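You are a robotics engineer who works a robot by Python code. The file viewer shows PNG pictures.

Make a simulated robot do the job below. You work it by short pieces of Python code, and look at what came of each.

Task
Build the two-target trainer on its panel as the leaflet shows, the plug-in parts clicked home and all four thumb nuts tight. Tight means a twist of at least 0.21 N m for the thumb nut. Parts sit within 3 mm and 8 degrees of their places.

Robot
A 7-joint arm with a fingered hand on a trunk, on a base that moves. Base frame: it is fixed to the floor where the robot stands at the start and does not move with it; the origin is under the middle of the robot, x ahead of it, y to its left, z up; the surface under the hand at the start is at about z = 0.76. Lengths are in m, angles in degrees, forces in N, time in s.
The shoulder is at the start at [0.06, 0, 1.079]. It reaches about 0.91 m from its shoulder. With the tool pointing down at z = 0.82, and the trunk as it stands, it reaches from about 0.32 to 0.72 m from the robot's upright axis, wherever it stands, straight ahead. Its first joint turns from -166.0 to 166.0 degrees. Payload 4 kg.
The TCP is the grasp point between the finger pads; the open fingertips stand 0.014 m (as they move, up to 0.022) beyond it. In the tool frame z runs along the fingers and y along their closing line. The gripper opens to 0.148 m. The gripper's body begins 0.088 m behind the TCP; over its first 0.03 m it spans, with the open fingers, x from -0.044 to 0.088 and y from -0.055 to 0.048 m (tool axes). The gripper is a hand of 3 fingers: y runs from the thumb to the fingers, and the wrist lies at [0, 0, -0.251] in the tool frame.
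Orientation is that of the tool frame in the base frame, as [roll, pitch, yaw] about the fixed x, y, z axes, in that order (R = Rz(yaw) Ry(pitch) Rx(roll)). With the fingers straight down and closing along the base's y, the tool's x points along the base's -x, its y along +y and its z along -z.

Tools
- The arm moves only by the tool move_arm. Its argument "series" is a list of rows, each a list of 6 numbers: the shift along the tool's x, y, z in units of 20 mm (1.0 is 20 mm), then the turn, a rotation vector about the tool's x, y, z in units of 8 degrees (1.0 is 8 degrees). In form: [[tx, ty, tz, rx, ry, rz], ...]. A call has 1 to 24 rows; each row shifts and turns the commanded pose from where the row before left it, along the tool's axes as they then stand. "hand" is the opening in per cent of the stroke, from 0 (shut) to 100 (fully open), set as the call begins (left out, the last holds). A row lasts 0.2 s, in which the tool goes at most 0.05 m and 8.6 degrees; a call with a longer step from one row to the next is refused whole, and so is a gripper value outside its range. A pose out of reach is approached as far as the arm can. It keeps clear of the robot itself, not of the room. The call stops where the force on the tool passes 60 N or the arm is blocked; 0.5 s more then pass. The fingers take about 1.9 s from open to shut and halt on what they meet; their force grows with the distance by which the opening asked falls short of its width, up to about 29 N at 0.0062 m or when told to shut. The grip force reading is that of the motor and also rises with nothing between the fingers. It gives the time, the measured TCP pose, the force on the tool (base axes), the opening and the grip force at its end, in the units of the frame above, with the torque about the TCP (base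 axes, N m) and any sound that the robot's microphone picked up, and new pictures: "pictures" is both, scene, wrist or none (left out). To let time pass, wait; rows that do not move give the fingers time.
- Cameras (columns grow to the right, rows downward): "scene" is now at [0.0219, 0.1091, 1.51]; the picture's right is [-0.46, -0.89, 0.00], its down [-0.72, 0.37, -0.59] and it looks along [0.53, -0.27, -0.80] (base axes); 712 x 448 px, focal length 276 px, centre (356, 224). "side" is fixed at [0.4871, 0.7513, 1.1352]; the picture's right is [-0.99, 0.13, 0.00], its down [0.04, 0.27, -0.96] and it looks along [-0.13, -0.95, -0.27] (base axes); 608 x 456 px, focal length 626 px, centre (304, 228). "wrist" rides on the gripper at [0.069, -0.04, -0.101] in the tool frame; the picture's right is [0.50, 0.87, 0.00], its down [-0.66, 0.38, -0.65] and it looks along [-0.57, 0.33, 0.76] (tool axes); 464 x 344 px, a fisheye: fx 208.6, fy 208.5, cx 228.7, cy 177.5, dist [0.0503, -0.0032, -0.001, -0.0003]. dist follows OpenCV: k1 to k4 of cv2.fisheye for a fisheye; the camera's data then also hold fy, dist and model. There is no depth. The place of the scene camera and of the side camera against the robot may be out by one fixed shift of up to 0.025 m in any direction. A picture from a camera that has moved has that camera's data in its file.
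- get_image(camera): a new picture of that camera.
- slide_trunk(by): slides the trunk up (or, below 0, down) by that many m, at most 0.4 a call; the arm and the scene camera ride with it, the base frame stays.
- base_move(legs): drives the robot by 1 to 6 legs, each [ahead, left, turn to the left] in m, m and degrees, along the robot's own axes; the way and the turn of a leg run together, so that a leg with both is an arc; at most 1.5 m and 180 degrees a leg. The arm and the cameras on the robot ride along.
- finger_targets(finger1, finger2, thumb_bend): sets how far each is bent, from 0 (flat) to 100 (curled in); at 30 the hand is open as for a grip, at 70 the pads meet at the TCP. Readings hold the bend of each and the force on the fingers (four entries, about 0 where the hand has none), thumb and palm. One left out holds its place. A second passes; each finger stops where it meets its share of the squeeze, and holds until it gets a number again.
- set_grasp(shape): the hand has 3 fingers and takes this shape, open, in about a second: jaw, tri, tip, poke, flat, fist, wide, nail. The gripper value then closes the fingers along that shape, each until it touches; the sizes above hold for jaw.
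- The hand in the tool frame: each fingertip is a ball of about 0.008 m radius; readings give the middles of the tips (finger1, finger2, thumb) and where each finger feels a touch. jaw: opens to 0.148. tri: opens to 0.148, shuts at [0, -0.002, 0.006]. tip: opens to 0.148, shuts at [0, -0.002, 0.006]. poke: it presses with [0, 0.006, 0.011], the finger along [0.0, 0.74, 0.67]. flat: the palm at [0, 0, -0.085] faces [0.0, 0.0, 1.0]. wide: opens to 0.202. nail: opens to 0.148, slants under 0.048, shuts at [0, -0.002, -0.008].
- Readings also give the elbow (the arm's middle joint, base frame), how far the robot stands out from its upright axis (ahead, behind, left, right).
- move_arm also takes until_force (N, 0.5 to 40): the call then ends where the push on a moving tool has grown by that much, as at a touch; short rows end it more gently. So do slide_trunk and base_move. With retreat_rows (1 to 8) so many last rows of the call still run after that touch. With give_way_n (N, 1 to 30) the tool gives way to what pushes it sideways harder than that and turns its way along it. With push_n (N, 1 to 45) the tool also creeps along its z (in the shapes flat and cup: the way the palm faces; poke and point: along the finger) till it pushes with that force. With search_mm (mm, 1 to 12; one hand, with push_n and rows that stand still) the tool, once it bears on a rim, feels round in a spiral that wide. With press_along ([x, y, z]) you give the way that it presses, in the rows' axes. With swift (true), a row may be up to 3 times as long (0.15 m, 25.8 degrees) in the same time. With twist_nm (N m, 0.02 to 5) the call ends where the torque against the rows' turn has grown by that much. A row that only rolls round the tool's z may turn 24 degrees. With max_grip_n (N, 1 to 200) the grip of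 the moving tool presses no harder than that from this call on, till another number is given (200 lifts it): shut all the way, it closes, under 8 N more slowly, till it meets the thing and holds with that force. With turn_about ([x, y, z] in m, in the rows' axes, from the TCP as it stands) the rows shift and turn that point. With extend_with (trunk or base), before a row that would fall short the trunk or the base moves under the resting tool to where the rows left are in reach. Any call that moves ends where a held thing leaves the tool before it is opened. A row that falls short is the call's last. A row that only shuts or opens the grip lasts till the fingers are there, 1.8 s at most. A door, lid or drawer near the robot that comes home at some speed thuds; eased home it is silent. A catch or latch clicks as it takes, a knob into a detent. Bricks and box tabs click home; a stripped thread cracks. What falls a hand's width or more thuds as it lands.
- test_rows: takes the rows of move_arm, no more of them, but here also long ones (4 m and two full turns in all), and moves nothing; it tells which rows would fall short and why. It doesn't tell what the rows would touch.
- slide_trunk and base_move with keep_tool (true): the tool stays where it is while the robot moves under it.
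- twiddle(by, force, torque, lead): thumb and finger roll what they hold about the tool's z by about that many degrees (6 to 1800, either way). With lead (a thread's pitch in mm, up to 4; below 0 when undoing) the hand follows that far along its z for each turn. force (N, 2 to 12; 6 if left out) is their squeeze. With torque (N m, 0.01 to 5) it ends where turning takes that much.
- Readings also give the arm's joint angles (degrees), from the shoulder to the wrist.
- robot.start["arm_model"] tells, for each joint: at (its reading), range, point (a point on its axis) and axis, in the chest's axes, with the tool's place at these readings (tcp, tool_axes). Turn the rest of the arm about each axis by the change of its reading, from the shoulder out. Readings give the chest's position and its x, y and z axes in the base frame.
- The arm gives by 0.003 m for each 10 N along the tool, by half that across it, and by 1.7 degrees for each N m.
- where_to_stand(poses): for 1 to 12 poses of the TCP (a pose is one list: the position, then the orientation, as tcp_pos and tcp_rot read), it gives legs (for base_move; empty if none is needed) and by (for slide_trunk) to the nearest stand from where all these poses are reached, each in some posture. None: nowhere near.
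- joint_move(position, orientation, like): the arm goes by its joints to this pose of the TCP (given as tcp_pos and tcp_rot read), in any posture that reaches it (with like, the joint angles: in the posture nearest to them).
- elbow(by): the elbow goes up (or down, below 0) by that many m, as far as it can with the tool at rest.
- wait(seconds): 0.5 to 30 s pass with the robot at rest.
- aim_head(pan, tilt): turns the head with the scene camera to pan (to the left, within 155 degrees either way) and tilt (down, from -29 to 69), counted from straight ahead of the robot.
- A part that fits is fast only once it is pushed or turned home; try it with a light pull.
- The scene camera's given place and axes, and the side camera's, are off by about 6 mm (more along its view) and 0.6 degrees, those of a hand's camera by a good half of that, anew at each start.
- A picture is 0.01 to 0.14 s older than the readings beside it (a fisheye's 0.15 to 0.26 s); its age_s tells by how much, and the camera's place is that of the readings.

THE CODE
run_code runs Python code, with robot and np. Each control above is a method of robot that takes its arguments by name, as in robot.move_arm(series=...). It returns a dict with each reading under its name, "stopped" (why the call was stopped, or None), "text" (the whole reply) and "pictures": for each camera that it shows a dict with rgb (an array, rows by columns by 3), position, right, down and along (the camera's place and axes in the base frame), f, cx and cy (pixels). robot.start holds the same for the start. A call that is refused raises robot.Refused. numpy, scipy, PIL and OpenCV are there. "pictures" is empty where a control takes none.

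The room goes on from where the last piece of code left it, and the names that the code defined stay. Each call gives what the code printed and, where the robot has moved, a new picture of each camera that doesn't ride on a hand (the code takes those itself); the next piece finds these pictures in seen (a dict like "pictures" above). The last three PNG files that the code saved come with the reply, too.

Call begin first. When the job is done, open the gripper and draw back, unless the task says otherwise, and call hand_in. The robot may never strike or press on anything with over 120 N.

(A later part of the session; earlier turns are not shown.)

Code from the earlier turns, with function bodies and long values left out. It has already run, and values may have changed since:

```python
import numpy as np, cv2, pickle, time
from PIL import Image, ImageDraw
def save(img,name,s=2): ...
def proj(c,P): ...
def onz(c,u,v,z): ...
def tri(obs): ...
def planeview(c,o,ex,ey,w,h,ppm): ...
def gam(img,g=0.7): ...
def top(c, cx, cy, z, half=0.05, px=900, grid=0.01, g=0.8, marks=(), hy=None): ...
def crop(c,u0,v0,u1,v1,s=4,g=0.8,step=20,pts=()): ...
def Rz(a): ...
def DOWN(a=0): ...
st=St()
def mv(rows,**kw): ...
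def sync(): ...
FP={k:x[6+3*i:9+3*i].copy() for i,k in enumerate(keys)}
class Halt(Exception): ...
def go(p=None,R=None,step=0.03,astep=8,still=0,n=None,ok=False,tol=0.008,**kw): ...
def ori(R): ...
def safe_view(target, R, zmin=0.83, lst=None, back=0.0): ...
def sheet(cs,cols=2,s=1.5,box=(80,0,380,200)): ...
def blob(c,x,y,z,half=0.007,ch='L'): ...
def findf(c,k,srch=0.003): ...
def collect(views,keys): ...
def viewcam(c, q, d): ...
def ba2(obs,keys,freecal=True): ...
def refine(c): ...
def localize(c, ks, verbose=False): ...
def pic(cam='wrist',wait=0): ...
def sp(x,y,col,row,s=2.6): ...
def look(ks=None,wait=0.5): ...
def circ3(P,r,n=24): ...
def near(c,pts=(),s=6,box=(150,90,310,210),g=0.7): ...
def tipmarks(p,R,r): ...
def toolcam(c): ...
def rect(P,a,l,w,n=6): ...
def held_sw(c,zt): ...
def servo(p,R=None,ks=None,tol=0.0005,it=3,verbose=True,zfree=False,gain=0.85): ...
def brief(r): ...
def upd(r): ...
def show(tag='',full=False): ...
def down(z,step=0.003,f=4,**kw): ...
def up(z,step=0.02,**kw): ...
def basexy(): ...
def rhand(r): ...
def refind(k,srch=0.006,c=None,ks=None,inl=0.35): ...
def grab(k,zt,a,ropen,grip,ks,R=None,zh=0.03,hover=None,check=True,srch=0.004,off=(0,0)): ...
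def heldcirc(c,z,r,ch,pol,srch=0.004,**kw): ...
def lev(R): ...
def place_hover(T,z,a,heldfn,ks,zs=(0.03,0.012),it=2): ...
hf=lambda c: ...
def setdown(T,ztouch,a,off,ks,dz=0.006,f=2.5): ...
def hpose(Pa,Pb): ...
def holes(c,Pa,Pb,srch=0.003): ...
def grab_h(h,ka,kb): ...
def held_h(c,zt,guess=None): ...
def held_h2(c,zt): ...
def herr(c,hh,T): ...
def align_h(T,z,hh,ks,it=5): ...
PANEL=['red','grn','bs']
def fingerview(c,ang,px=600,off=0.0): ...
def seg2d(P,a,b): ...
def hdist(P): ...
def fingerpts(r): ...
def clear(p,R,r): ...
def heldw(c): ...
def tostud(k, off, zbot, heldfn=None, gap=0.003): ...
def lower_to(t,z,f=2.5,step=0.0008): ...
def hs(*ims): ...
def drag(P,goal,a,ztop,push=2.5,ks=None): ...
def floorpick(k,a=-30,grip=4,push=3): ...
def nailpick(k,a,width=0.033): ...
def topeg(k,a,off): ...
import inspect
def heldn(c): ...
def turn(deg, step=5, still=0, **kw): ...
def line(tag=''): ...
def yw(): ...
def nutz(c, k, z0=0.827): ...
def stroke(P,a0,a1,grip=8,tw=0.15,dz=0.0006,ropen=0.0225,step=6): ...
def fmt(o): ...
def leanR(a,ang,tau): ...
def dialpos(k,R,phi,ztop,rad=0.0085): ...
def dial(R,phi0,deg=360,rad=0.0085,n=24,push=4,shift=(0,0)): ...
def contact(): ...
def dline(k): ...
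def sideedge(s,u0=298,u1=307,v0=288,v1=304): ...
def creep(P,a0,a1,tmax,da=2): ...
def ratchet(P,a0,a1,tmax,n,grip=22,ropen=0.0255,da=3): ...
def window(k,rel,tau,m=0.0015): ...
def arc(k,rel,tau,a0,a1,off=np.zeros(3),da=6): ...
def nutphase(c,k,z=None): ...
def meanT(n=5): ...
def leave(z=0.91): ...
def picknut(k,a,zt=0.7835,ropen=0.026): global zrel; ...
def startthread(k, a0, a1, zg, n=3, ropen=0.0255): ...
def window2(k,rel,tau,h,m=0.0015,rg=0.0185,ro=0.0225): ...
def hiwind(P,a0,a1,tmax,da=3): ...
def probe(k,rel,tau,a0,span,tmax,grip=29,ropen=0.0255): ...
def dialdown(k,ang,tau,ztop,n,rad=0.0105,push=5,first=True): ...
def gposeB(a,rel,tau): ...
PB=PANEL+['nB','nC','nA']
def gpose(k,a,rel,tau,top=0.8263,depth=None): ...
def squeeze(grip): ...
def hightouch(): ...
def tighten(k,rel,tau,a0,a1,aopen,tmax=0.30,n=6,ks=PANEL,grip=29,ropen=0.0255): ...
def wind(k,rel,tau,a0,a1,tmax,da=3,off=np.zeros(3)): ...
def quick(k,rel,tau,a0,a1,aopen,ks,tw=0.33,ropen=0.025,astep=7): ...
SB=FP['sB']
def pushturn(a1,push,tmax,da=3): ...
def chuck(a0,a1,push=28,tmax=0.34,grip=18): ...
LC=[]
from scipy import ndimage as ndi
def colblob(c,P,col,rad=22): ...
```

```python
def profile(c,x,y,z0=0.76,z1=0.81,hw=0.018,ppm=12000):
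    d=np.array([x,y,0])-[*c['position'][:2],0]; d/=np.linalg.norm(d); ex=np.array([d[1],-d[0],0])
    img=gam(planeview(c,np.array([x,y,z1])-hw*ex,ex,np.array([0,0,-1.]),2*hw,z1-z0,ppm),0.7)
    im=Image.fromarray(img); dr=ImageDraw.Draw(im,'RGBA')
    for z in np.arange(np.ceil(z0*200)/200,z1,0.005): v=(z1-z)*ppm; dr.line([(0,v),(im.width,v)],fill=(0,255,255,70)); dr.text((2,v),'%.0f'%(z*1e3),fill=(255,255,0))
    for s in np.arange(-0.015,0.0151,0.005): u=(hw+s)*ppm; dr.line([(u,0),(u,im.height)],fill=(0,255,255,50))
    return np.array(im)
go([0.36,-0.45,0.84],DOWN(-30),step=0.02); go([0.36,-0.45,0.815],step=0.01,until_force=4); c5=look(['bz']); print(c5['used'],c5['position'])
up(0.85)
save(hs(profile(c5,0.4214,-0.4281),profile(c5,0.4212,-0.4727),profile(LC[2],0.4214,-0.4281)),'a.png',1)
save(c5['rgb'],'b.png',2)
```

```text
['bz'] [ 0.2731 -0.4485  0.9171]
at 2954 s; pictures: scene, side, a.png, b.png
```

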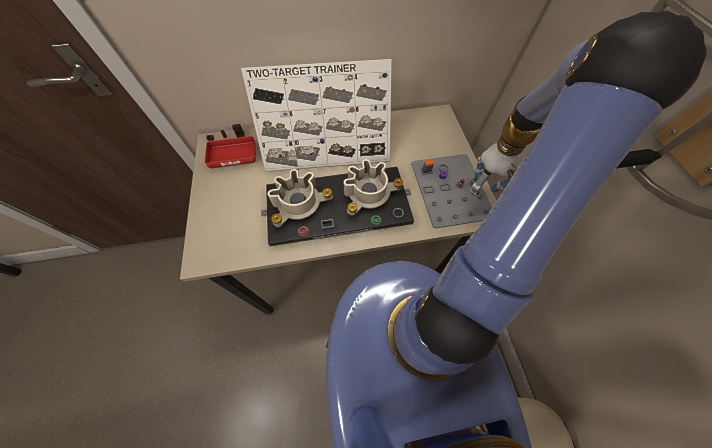

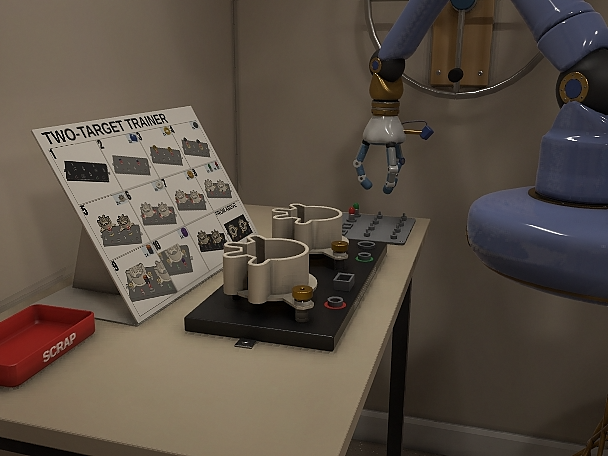

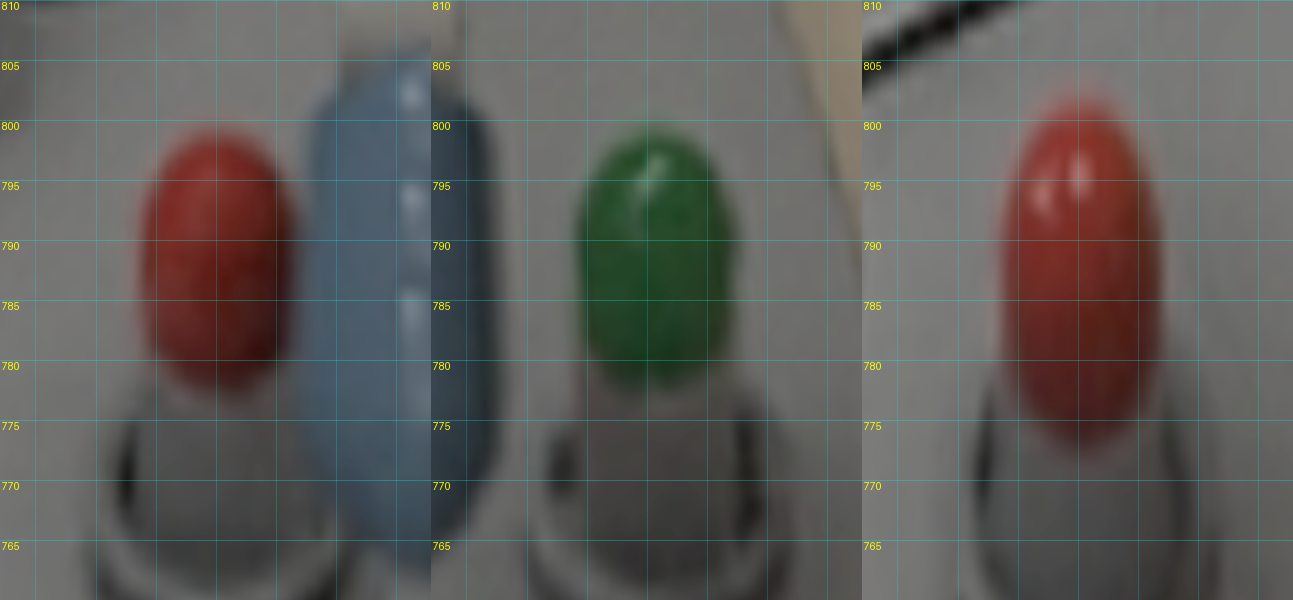

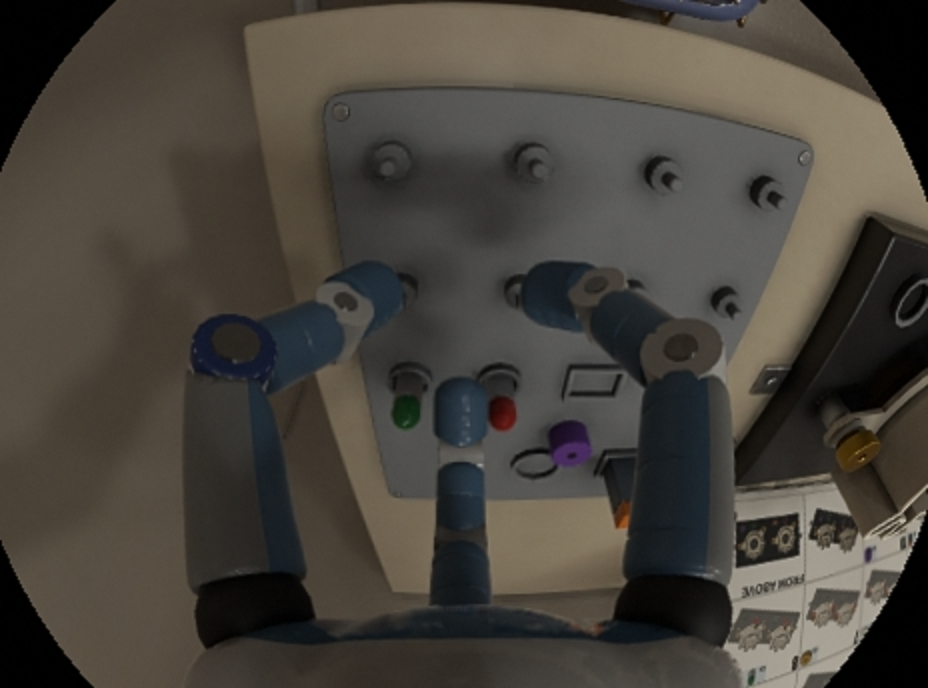

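```python
FP['lr']=np.array([0.4214,-0.4281,0.788]); FP['lg']=np.array([0.4212,-0.4727,0.7876])
def ledpos(c,k,col,z=0.788):
    b=colblob(c,FP[k],col); return None if b is None else np.array(onz(c,b[0],b[1],z))
def pickled(k,col,a=0,zt=0.792):
    global zled
    P=FP[k]; R=DOWN(a)
    go([P[0],P[1],0.85],R,hand=rhand(0.020)); go([P[0],P[1],0.835],step=0.008)
    c=look(['bz']); Q=ledpos(c,k,col); print('seen',np.round((Q-P)*1e3,1),c['used'])
    if np.linalg.norm((Q-P)[:2])>0.003: raise Halt('LED moved')
    servo([P[0],P[1],0.818],R,['bz'],it=2,tol=0.0006)
    r=down(zt,0.003,f=2.5); c=look(['bz']); Q=ledpos(c,k,col); print('pre',np.round((c['tp']-[P[0],P[1],zt])*1e3,1),np.round((Q-P)*1e3,1))
    if r['stopped']: raise Halt('touch')
    c=servo([P[0],P[1],zt],R,['bz'],it=2); a0=near(c,s=6,box=(180,115,280,215))
    mv([[0]*6]*4,hand=0,max_grip_n=7); show('grip',True)
    c=look(['bz']); zled=0.7665-c['tp'][2]; a1=near(c,s=6,box=(180,115,280,215)); print('bottom rel',zled,np.round((c['tp']-[P[0],P[1],zt])*1e3,1))
    go([st.cp[0],st.cp[1],0.806],step=0.002,until_force=4); up(0.86,0.012); show('lifted',True)
    c=look(['bz']); a2=near(c,s=6,box=(180,115,280,215))
    save(hs(a0,a1,a2),'a.png',1); return c
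c=pickled('lg','g')
tc=toolcam(c); b=colblob(tc,[0,0,zled+0.0215],'g'); print(b,onz(tc,b[0],b[1],zled+0.0215))
```

```text
seen [-0.1 -0.2  0.4] ['bz']
servo 2 err [-0.4 -1.2  0.3] 0.28 ['bz'] at [ 421.6 -471.5  817.7]
pre [ 0.8  0.4 -0.1] [0.6 1.  0.4]
servo 1 err [ 0.1 -0.3 -0.5] 0.25 ['bz'] at [ 421.1 -472.4  792.5]
grip t 2965.3 p [ 421.  -472.3  792.6] yaw -0.1 z [ 0.002 -0.003 -1.   ] F [ 0.4 -1.1  0. ] mF [0.1, 0.06, 0.39] T [ 0.   -0.01 -0.01] w 0.0109 g 5.4 []
   tips [[0.0118, 0.0062, 0.0048], [-0.0106, 0.0066, 0.0059], [-0.0003, -0.0122, 0.006]] touch [[0.0065, 0.0036, 0.0048], [-0.0062, 0.004, 0.0057], [-0.0008, -0.0074, 0.0057]] ff [4.1, 5.0, 0.0, 0.1, 5.1, 0.0] q [44.0, 51.8, 10.2, 86.8, -12.1, 42.3, -118.2]
bottom rel -0.026049342522868613 [-0.1  0.3  0.5]
lifted t 2969.1 p [ 421.6 -473.   860.7] yaw -0.1 z [ 0.002 -0.003 -1.   ] F [ 0.5 -0.1  0. ] mF None T [ 0.01  0.02 -0.04] w 0.0107 g 5.1 []
   tips [[0.0121, 0.0056, 0.0045], [-0.0114, 0.007, 0.0065], [-0.0003, -0.0122, 0.006]] touch [[0.0067, 0.0039, 0.0056], [-0.0065, 0.0034, 0.0055], [0.0012, -0.005, 0.0058]] ff [4.1, 4.7, 0.0, 0.0, 5.2, 0.1] q [45.1, 44.6, 11.8, 86.9, -11.0, 49.5, -119.0]
(np.float64(233.46184738955824), np.float64(173.02409638554218), 249) [ 0.0018  0.0037 -0.0045]
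at 2970 s; pictures: scene, side, a.png
```

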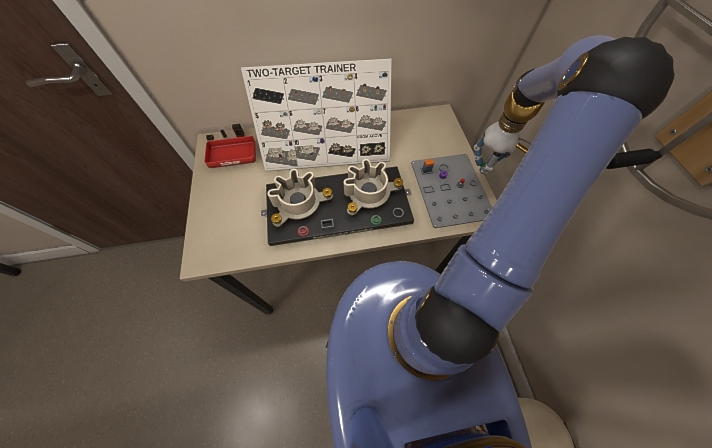

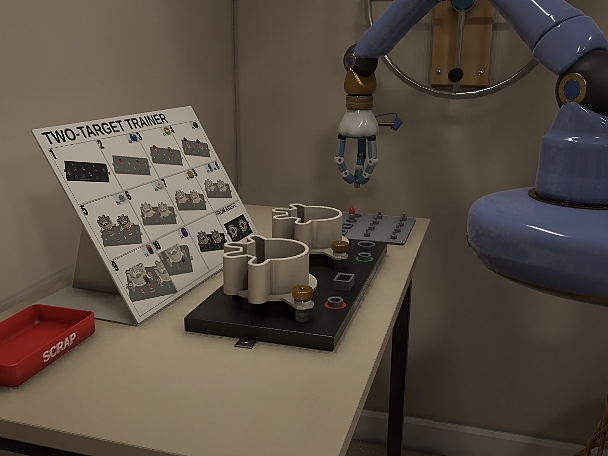

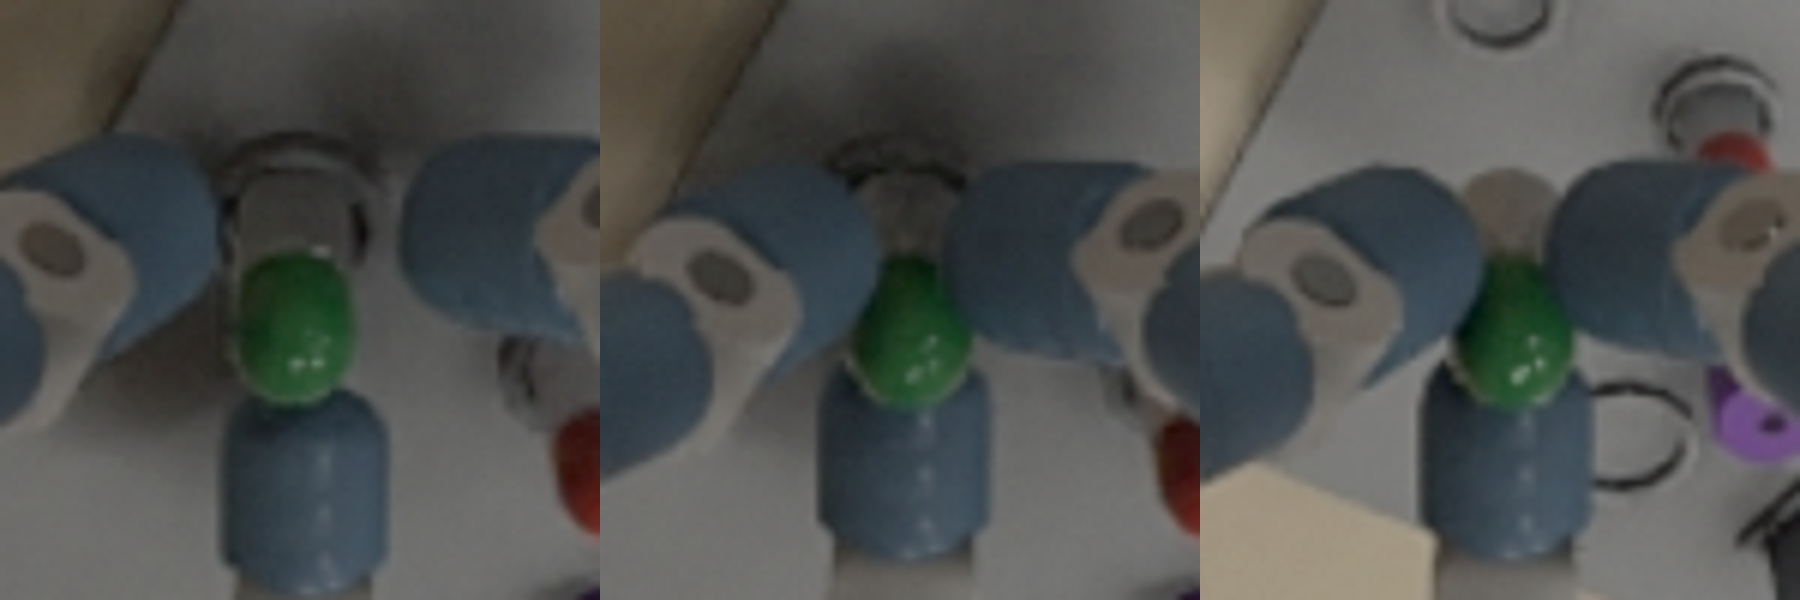

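```python
G=np.array([*FP['grn'][:2],0.7885]); R=DOWN(30)
print('clear',clear([G[0],G[1],0.805],R,0.02))
go([0.36,-0.30,0.90],DOWN(15)); go([G[0],G[1],0.89],R); go([G[0],G[1],0.85],step=0.012)
PG=['red','grn','bs','nC','nD']
c=servo([G[0],G[1],0.85],R,PG,it=1); tc=toolcam(c)
def footmarks(o,r=0.0065): return [(o[0],o[1],r)]
save(hs(top(tc,0,0,zled,0.015,600,0.005,marks=footmarks((0,0))),top(tc,0,0,zled+0.024,0.015,600,0.005,marks=footmarks((0,0))),top(c,G[0],G[1],0.7885,0.02,600,0.005,marks=[(G[0],G[1],0.0108),(G[0],G[1],0.0075)])),'a.png',1)
save(c['rgb'],'b.png',2)
```

```text
clear 0.019982729231887868
servo 1 err [ 0.6  0.2 -0.5] 0.35 ['grn', 'bs', 'nD'] at [ 334.9 -130.8  850.5]
at 2976 s; pictures: scene, side, a.png, b.png
```

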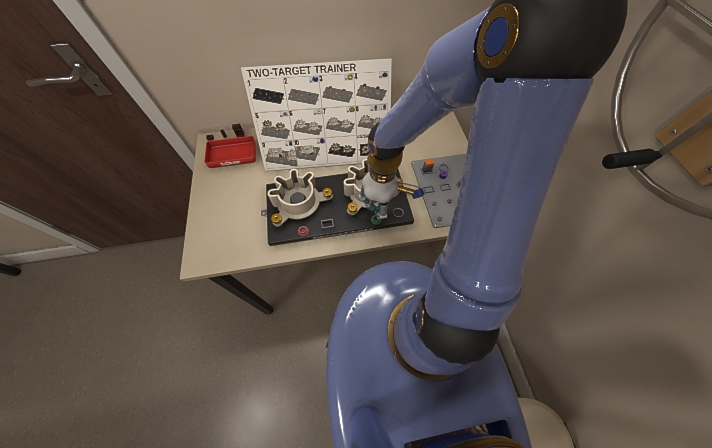

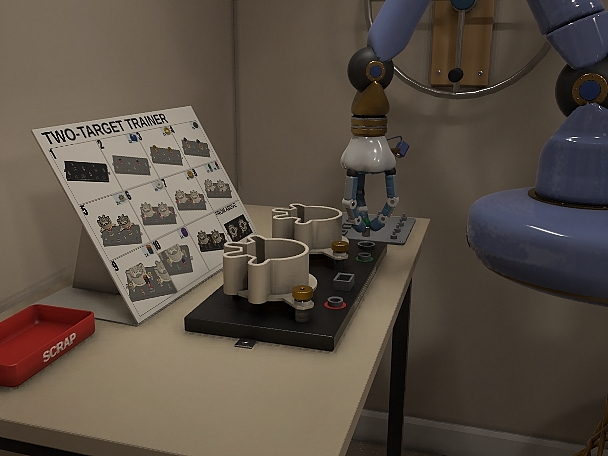

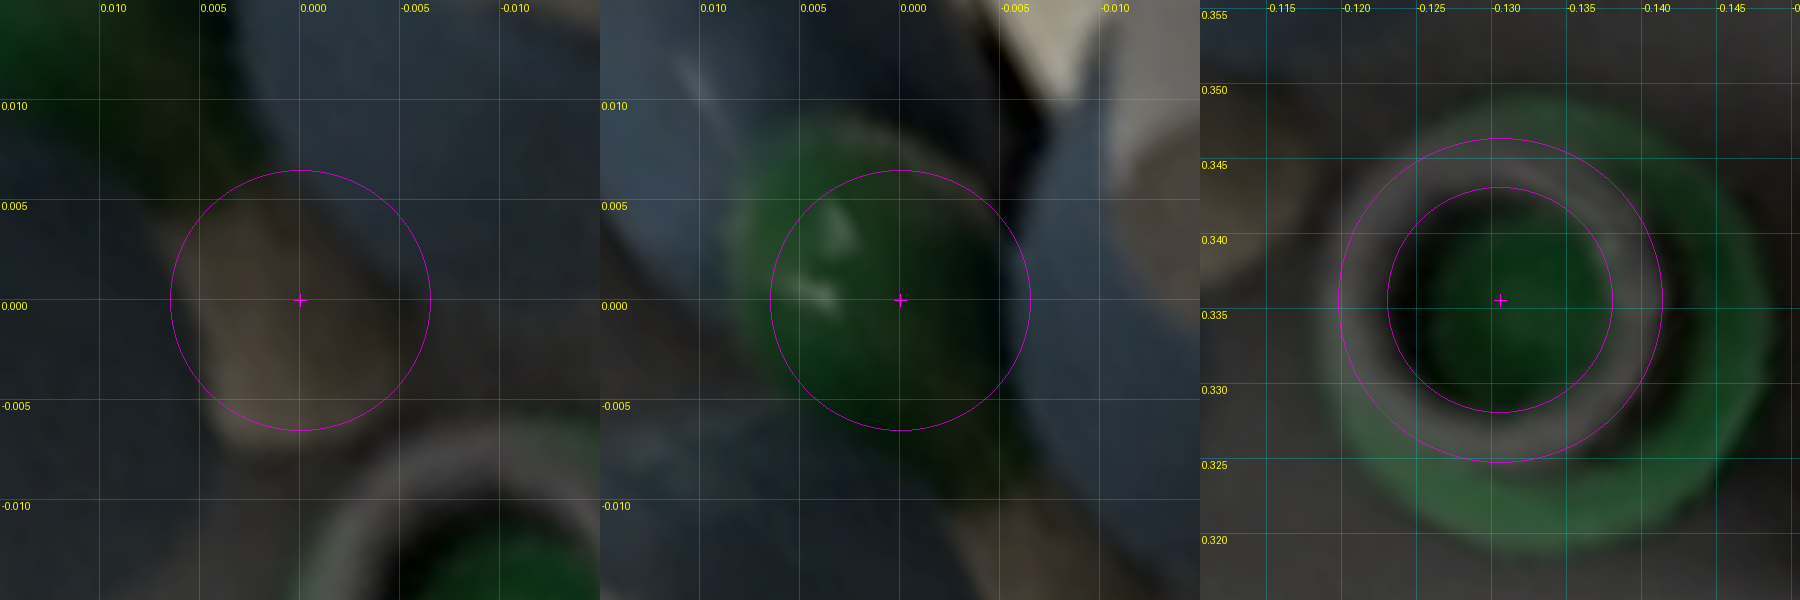

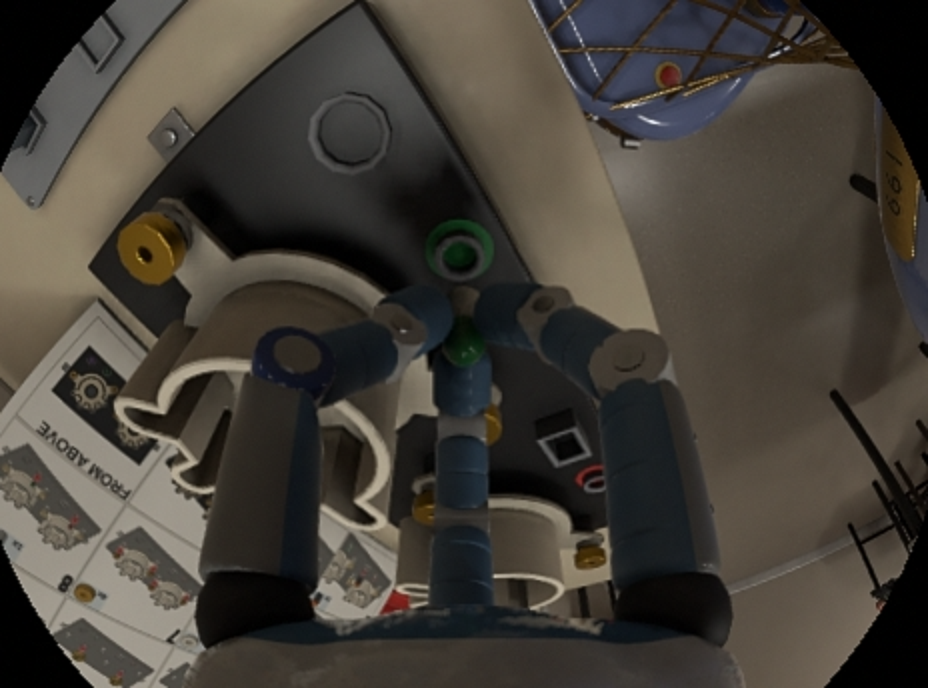

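```python
def putin(G,a,off,zbot,ks,zseat,f=2.5):
    R=DOWN(a); t=np.array(G)-Rz(a)@np.array([off[0],off[1],0]); t[2]=G[2]-zbot+0.003
    go(t+[0,0,0.008],R,step=0.006,until_force=3); servo(t+[0,0,0.008],R,ks,it=1)
    go(t,R,step=0.003,until_force=3); c=servo(t,R,ks,it=4,tol=0.00035)
    a0=near(c,s=6,box=(180,105,280,205))
    r=go([t[0],t[1],zseat-zbot-0.002],R,step=0.0008,until_force=f,ok=True); show('down',True)
    c=look(ks); print('xy err',np.round((c['tp']-t)[:2]*1e3,1),'foot z',round((c['tp'][2]+zbot)*1e3,1))
    s=pic('side'); u,v=np.array(proj(s,np.array(G))).ravel()[:2].astype(int)
    save(hs(a0,near(c,s=6,box=(180,105,280,205)),crop(s,u-35,v-45,u+35,v+25,8,step=0)),'a.png',1)
    return c,t,r
c,t,r=putin(G,30,(-0.0008,0.0006),zled,['bs','nD','red'],0.782)
```

```text
servo 1 err [-0.8  0.5  0.8] 0.38 ['bs', 'nD'] at [ 337.3 -131.2  824.8]
servo 4 err [ 0.6  0.  -0.5] 0.34 ['bs', 'nD'] at [ 336.  -130.7  818.1]
HEARD snap at t 2987.7
down t 2987.7 p [ 338.  -131.2  808.3] yaw 29.8 z [-0.005 -0.003 -1.   ] F [-1.2 -0.3  1.5] mF None T [ 0.04 -0.01  0.02] w 0.0099 g 6.0 ['heard: snap', "stopped in row 15: the force on the tool changed by as much as was asked; the commanded pose now lies on the row's line, as far along as the tool got"]
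   tips [[0.0108, 0.0064, 0.0043], [-0.011, 0.0065, 0.0061], [-0.0009, -0.0123, 0.0059]] touch [[0.0064, 0.0038, 0.0059], [-0.006, 0.0042, 0.0056], [-0.0007, -0.0058, 0.0065]] ff [5.4, 5.4, 0.0, 0.1, 5.4, 0.0] q [11.8, 31.1, 17.3, 130.8, -25.4, 21.4, -92.5]
xy err [-0.3 -0.3] foot z 782.4
at 2988 s; pictures: scene, side, a.png
```

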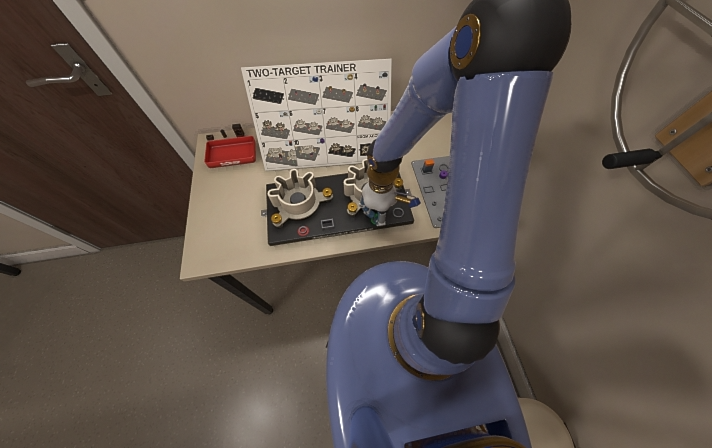

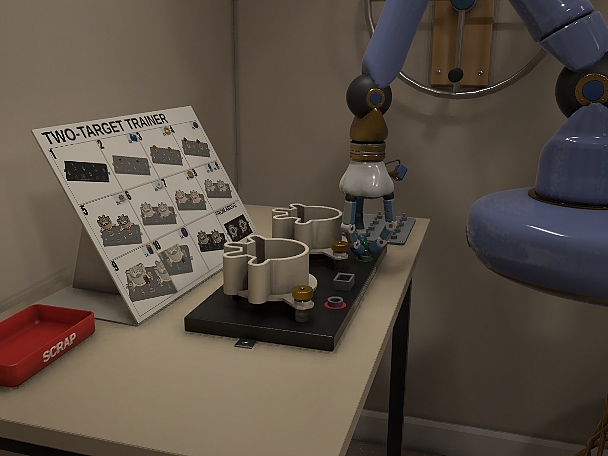

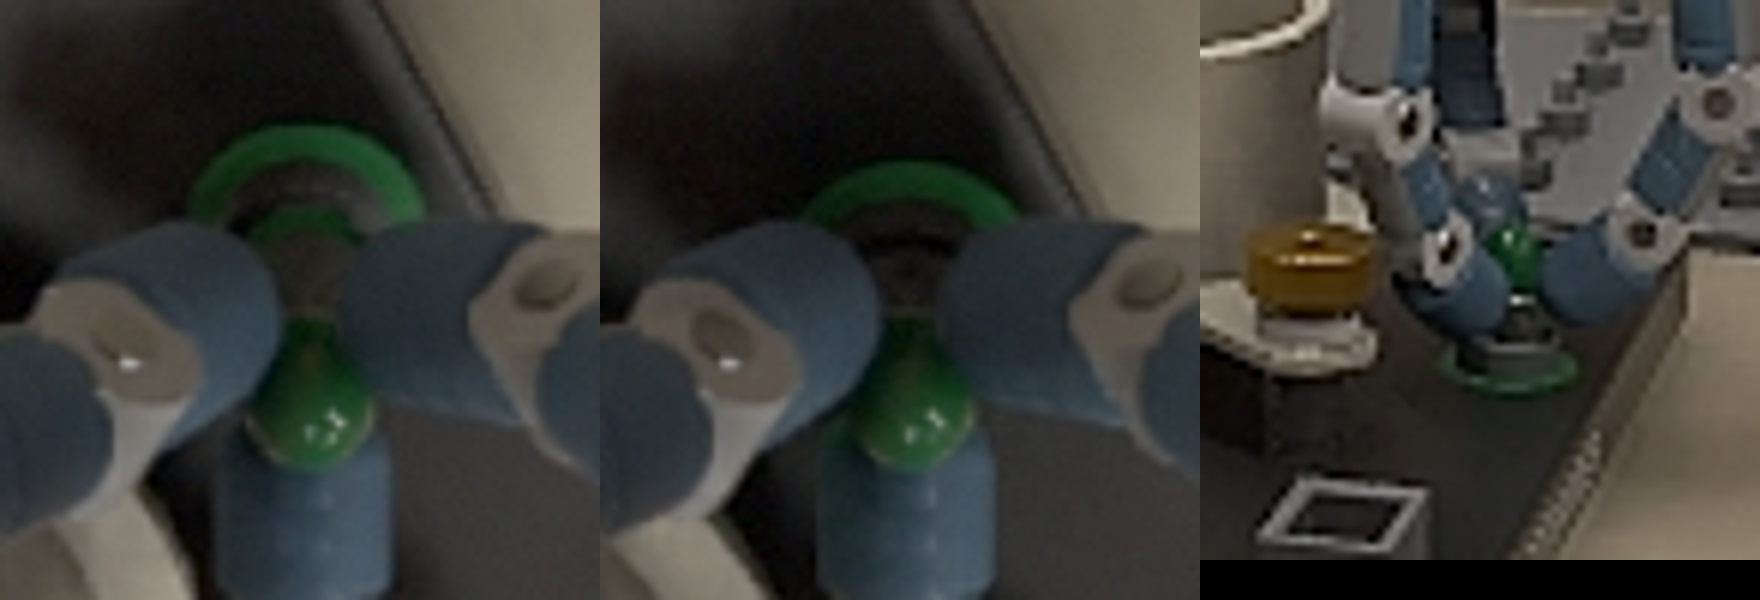

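```python
def finish(ks,ropen,push=5,pull=2.5):
    mv([[0]*6]*6,push_n=push); line('press'); sync(); z0=st.p[2]
    mv([[0]*6]*4,push_n=1); sync()
    r=go(st.cp+[0,0,0.003],step=0.0005,until_force=pull,ok=True,still=1); line('pull'); print('rise %.1f'%((st.p[2]-z0)*1e3)); sync()
    if not r['stopped']: print('NO RESISTANCE')
    mv([[0]*6]*5,push_n=3); line('press'); sync()
    mv([[0]*6]*4,hand=rhand(ropen)); c=look(ks); st.cp=c['tp'].copy()
    go(st.cp+[0,0,0.035],step=0.005,until_force=4); return look(ks)
c=finish(['bs','nD'],0.021)
FP['LG']=np.array([*FP['grn'][:2],0.8035]); print('dome',np.round((ledpos(c,'LG','g',0.8035)-FP['LG'])*1e3,1))
b0=near(c,s=6,box=(180,85,280,185)); save(b0,'b.png',1)
up(0.90,0.015); go([0.38,-0.30,0.90],DOWN(10)); go([*FP['lr'][:2],0.88],DOWN(0))
c=pickled('lr','r')
```

```text
press t2989.5 [ 336.6 -131.5  807.6] yaw 29.8 F [-0.1  0.5  4.4] T [ 0.02  0.01 -0.02] w 0.0106 g 7.2 
pull t2992.4 [ 337.1 -132.   808.7] yaw 30.0 F [-1.1 -0.3 -0.6] T [ 0.02 -0.05  0.01] w 0.01 g 6.4 stopped in row 6: the force on the tool changed by as much as was asked; the commanded pose now lies on the row's line, as far along as the tool got
rise 1.1
press t2993.6 [ 337.1 -132.   808.2] yaw 29.8 F [-0.9 -0.4  2.9] T [-0.01 -0.    0.  ] w 0.0103 g 6.7 
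dome [0.4 1.3 0. ]
seen [ 0.4 -0.2  0. ] ['bz']
servo 2 err [ 0.5 -0.9  0.6] 0.27 [] at [ 420.9 -427.2  817.4]
pre [-0.6 -1.  -0.9] [1.1 1.5 0. ]
servo 2 err [-1.  -0.7  0.3] 0.3 ['bz'] at [ 422.4 -427.4  791.7]
grip t 3014.0 p [ 421.6 -427.1  791.2] yaw 0.3 z [ 0.003  0.002 -1.   ] F [-0.1  0.7  0.2] mF [0.24, -0.11, 0.38] T [ 0.02 -0.01  0.01] w 0.0114 g 5.3 []
   tips [[0.01, 0.0064, 0.0064], [-0.0118, 0.0073, 0.005], [-0.0002, -0.0135, 0.0051]] touch [[0.0053, 0.0029, 0.0061], [-0.007, 0.004, 0.0045], [-0.0011, -0.0064, 0.0049]] ff [4.9, 4.7, 0.0, 0.1, 4.5, 0.0] q [41.8, 49.0, 12.1, 93.5, -14.2, 39.1, -112.5]
bottom rel -0.025205816496469025 [ 0.9  0.7 -0.3]
lifted t 3017.8 p [ 421.  -427.7  861. ] yaw 0.3 z [ 0.003  0.002 -1.   ] F [ 1.   0.1 -0.2] mF None T [ 0.01 -0.01 -0.01] w 0.0111 g 5.1 []
   tips [[0.01, 0.0064, 0.0064], [-0.0116, 0.0054, 0.0053], [-0.0002, -0.0128, 0.0061]] touch [[0.0049, 0.0027, 0.0064], [-0.007, 0.0038, 0.004], [-0.0008, -0.0071, 0.0062]] ff [4.4, 4.1, 0.0, 0.0, 4.5, 0.0] q [43.3, 41.3, 14.1, 93.6, -12.6, 46.6, -113.7]
at 3018 s; pictures: scene, side, b.png, a.png
```

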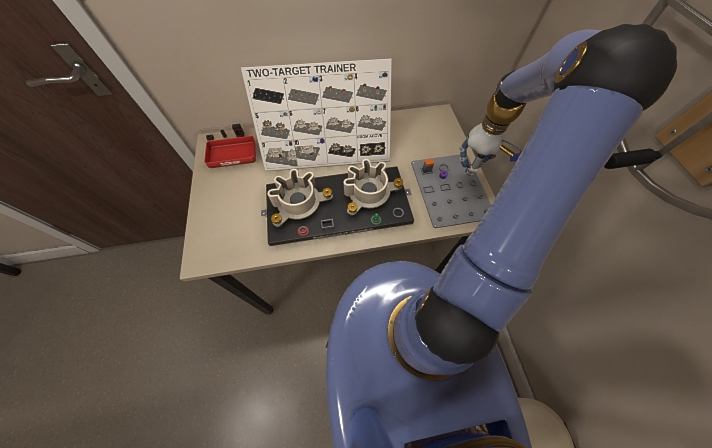

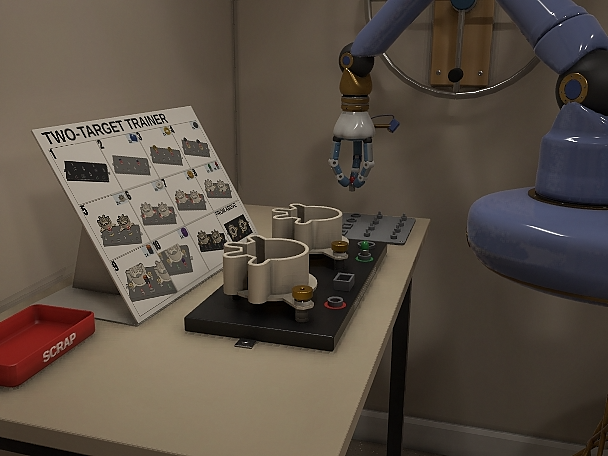

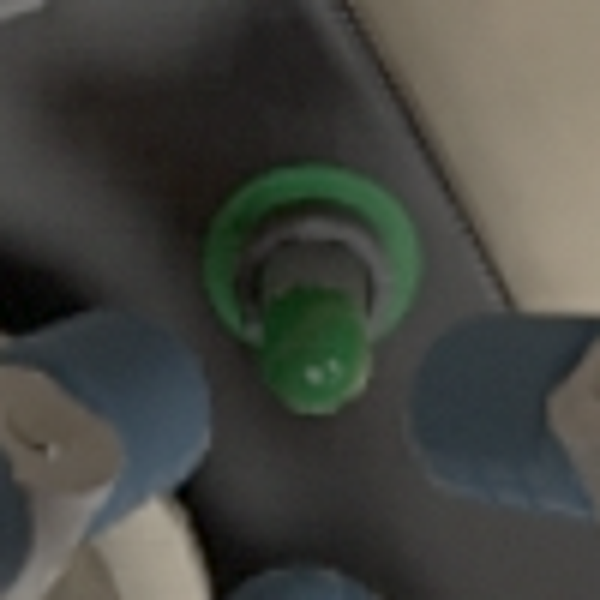

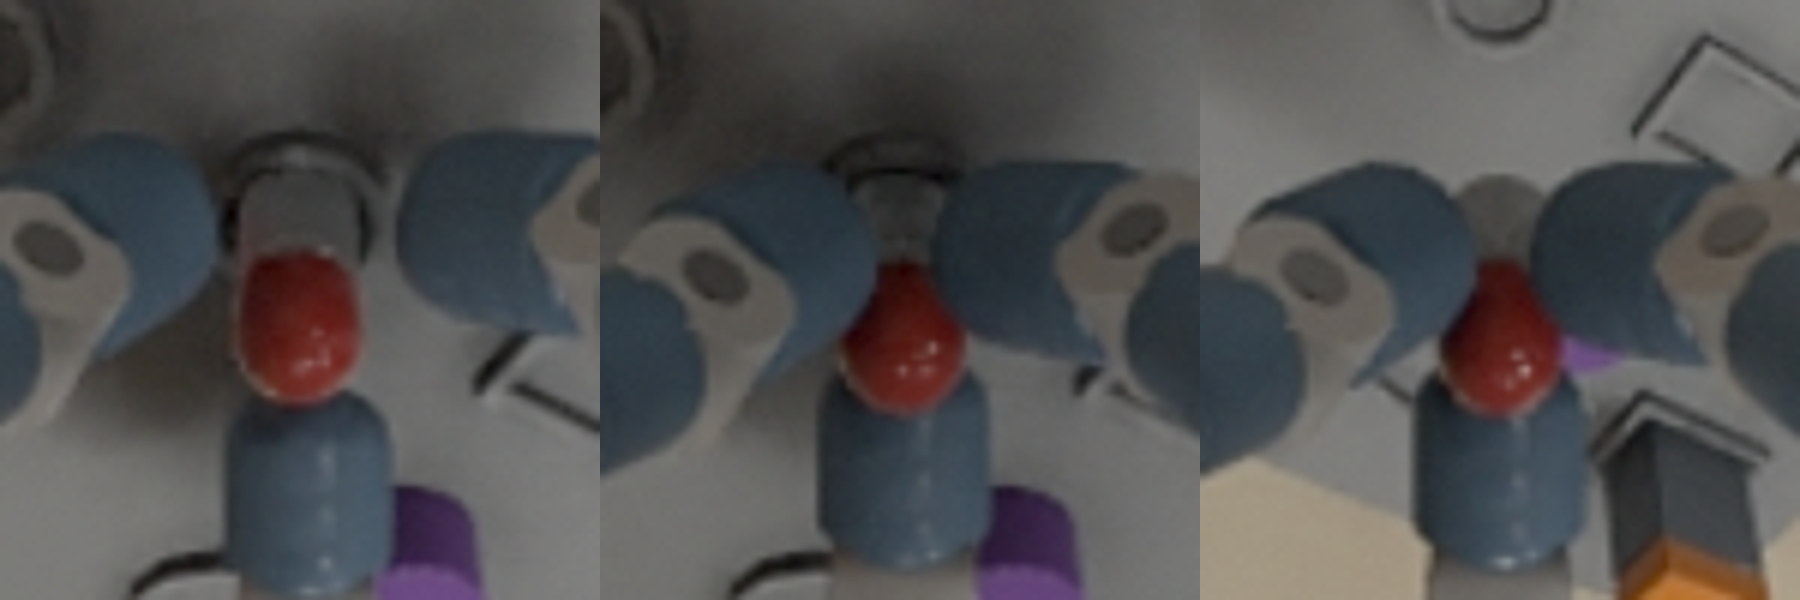

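```python
G=np.array([*FP['red'][:2],0.7885]); R=DOWN(30)
print('clear',clear([G[0],G[1],0.805],R,0.021))
go([0.36,-0.30,0.905],DOWN(15)); go([G[0],G[1],0.90],R); go([G[0],G[1],0.85],step=0.012)
PR=['red','nA','nB','nC']
c=servo([G[0],G[1],0.85],R,PR,it=1); tc=toolcam(c)
save(hs(top(tc,0,0,zled,0.015,600,0.005,marks=footmarks((0,0))),top(tc,0,0,zled+0.024,0.015,600,0.005,marks=footmarks((0,0))),top(c,G[0],G[1],0.7885,0.02,600,0.005,marks=[(G[0],G[1],0.0108),(G[0],G[1],0.0075)])),'a.png',1)
save(c['rgb'],'b.png',2); cRS=c
```

```text
clear 0.019896784695157356
servo 1 err [-0.3  0.3 -0.1] 0.18 ['red', 'nB'] at [336.7  84.2 850.1]
at 3026 s; pictures: scene, side, a.png, b.png
```

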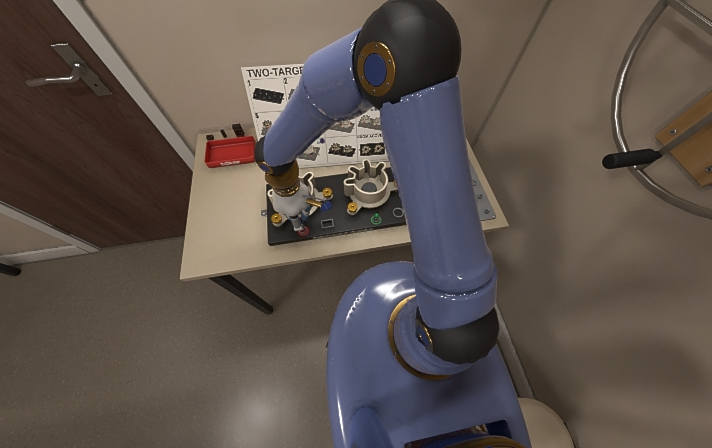

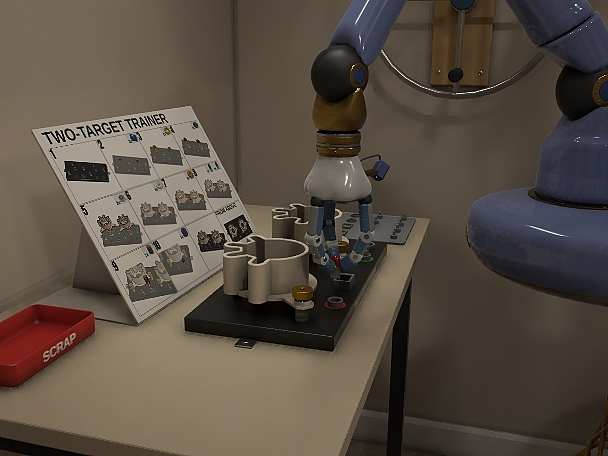

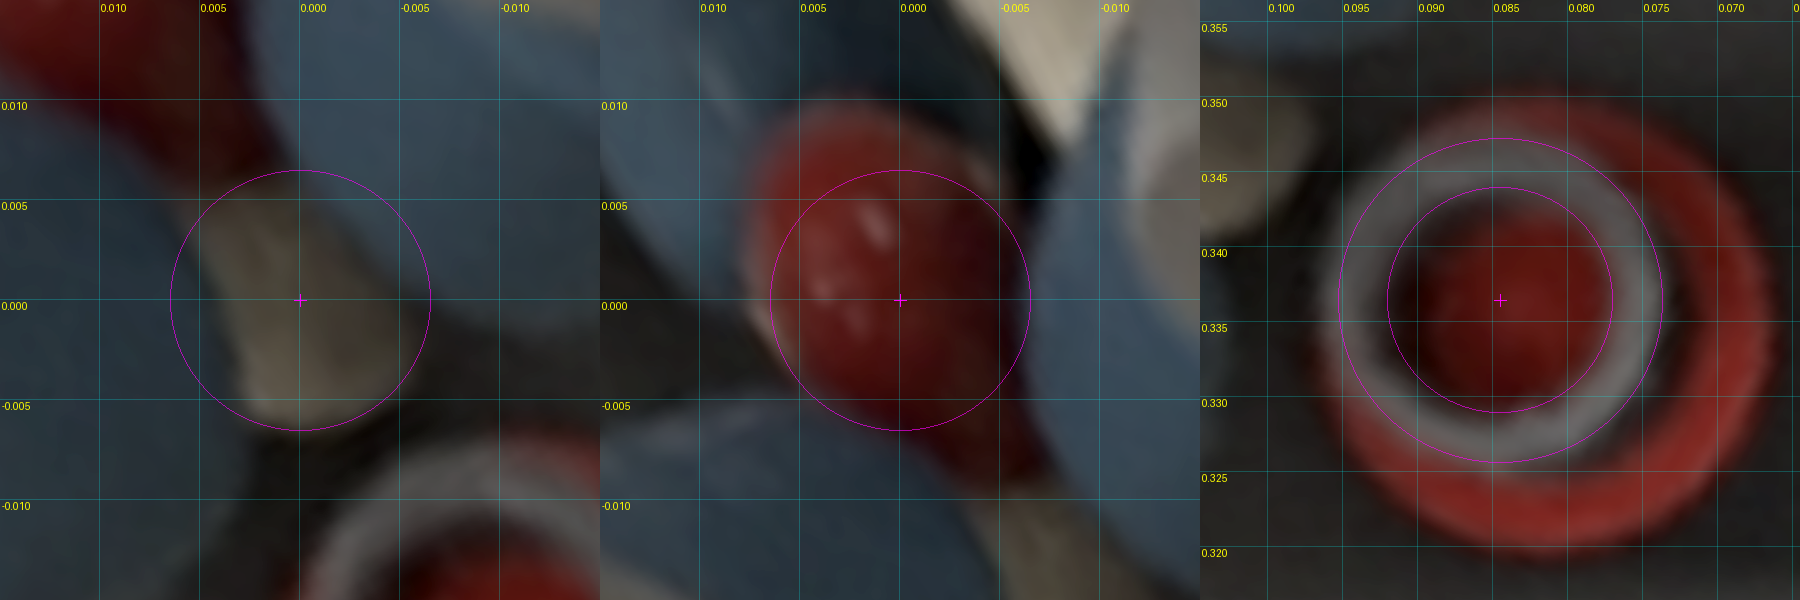

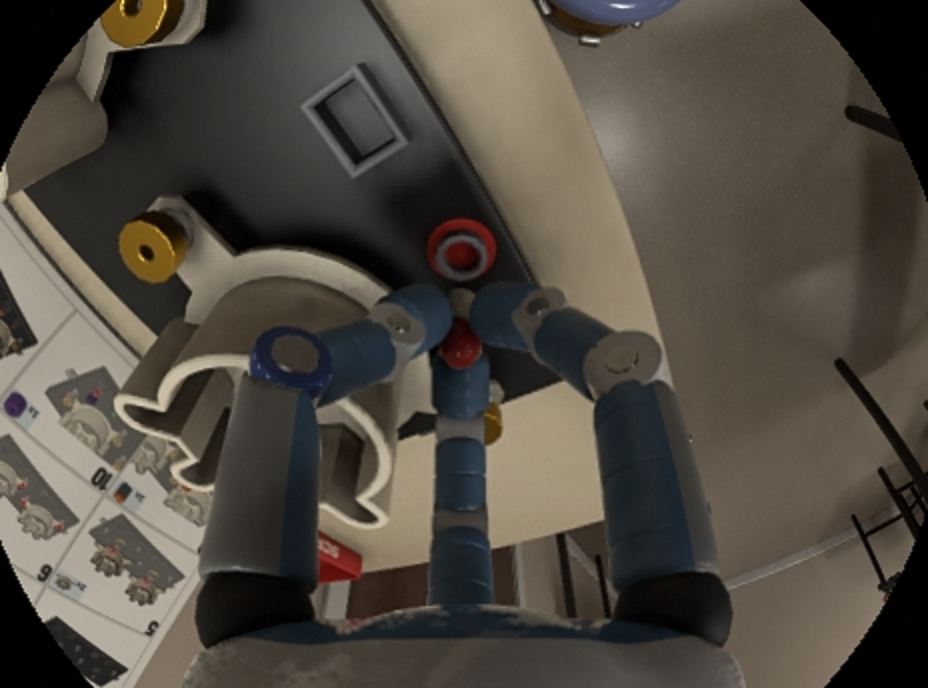

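```python
c,t,r=putin(G,30,(0.0002,0.0003),zled,['nB','nC'],0.782)
```

```text
servo 1 err [-0.4 -0.   0.3] 0.18 ['nB'] at [336.8  84.2 824.4]
servo 4 err [0.1 0.  0.5] 0.19 ['nB'] at [336.3  84.2 816.2]
down t 3037.4 p [336.2  84.4 808.4] yaw 30.1 z [-0.003 -0.002 -1.   ] F [ 0.5 -0.8  0.4] mF None T [-0.02 -0.01 -0.01] w 0.0108 g 5.6 ["stopped in row 12: the force on the tool changed by as much as was asked; the commanded pose now lies on the row's line, as far along as the tool got"]
   tips [[0.0117, 0.0056, 0.0058], [-0.0123, 0.0079, 0.0051], [0.0003, -0.012, 0.0052]] touch [[0.0042, 0.0029, 0.0059], [-0.0071, 0.0047, 0.0046], [-0.0004, -0.0073, 0.006]] ff [4.4, 4.7, 0.0, 0.1, 5.9, 0.1] q [-15.4, 39.2, 23.6, 115.0, -28.9, 31.7, -60.5]
xy err [-0.2  0.6] foot z 782.8
at 3038 s; pictures: scene, side, a.png
```

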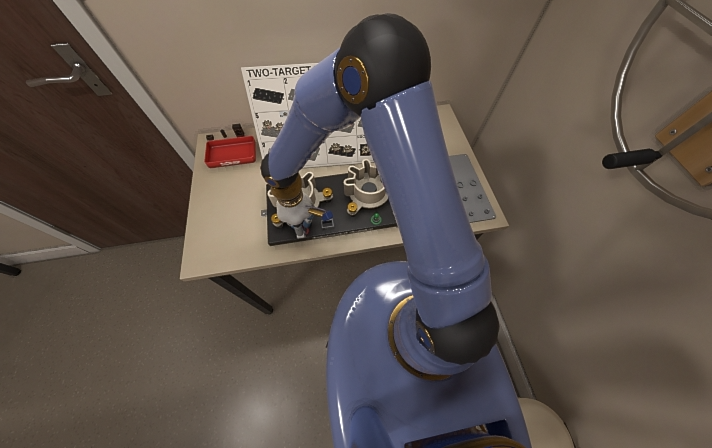

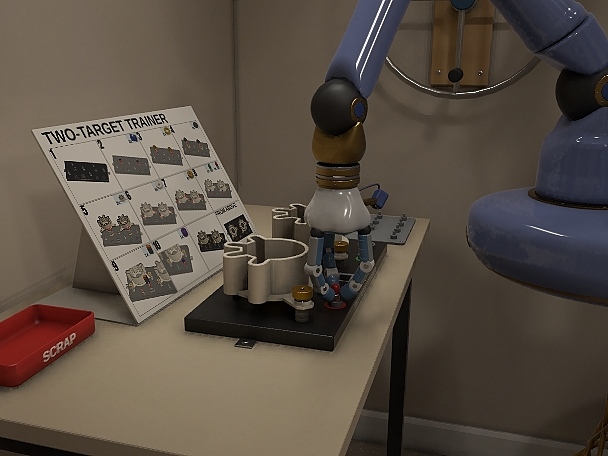

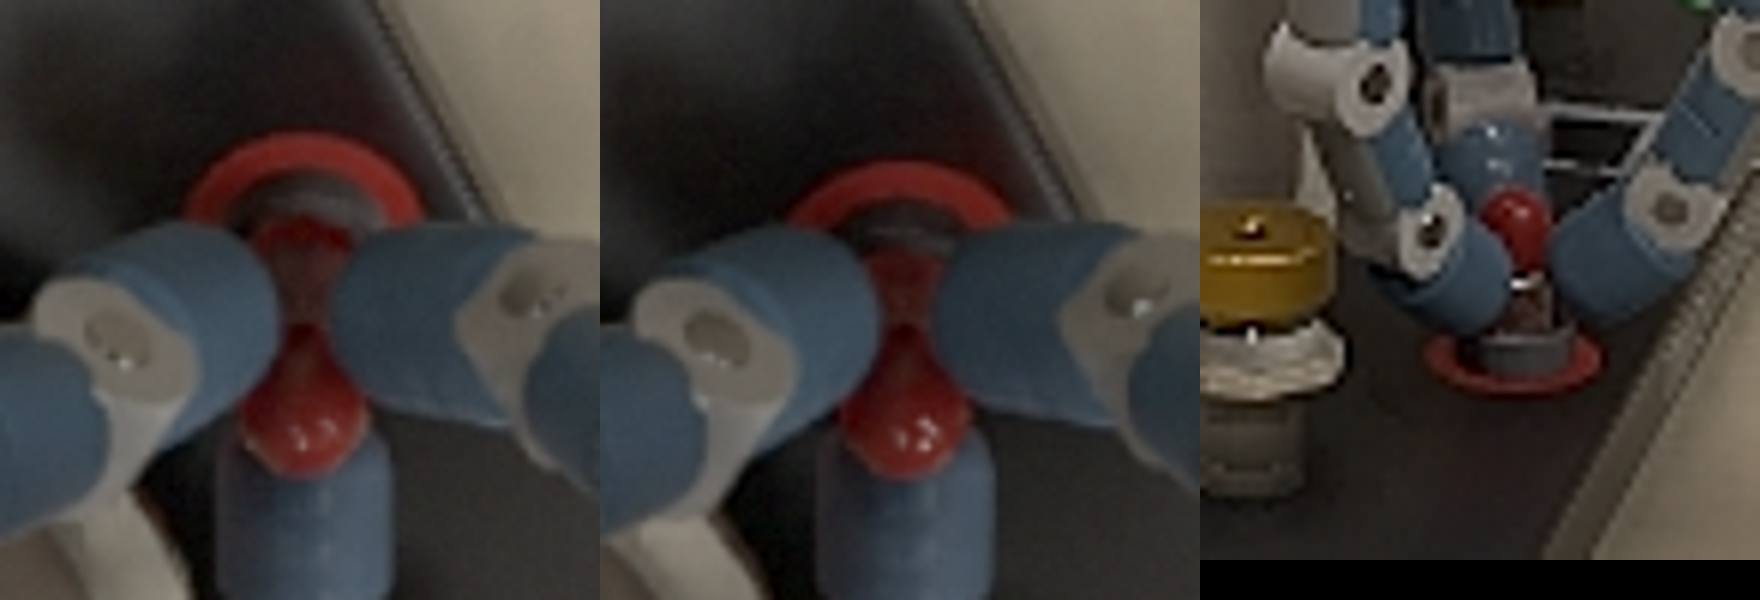

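```python
n0=len(st.heard)
mv([[0]*6]*8,push_n=5); line('press')
if len(st.heard)==n0: mv([[0]*6]*8,push_n=7,max_grip_n=12); line('press more')
print(st.heard)
if len(st.heard)>n0:
    c=finish(['nB','nC'],0.021)
    FP['LR']=np.array([*FP['red'][:2],0.8035]); print('dome',np.round((ledpos(c,'LR','r',0.8035)-FP['LR'])*1e3,1))
    save(near(c,s=6,box=(180,85,280,185)),'b.png',1)
    RS=np.array([0.3401,0.0126,0.7973])
    save(hs(top(cRS,RS[0],RS[1],RS[2],0.025,700,0.005),top(c,RS[0],RS[1],RS[2],0.025,700,0.005)),'a.png',1)
```

```text
HEARD snap at t 3039.7
press t3039.7 [335.1  83.1 807.3] yaw 30.1 F [-1.9 -1.2  5.9] T [ 0.    0.04 -0.01] w 0.0123 g 7.0 
[(352.8, 'snap'), (2987.7, 'snap'), (3039.7, 'snap')]
press t3041.1 [335.3  83.1 807.5] yaw 30.1 F [-1.8 -3.7  4.8] T [-0.03  0.01 -0.05] w 0.0123 g 7.6 
pull t3043.1 [336.4  84.9 807. ] yaw 30.1 F [-1.3 -1.8  0.9] T [0.   0.04 0.01] w 0.012 g 7.4 stopped in row 2: the force on the tool changed by as much as was asked; the commanded pose now lies on the row's line, as far along as the tool got
rise -0.5
press t3044.2 [336.7  85.  806.7] yaw 30.1 F [-3.5 -2.6  2.3] T [-0.01  0.03  0.03] w 0.0121 g 7.2 
dome [ -8.7 -14.6   0. ]
at 3050 s; pictures: scene, side, b.png, a.png
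```

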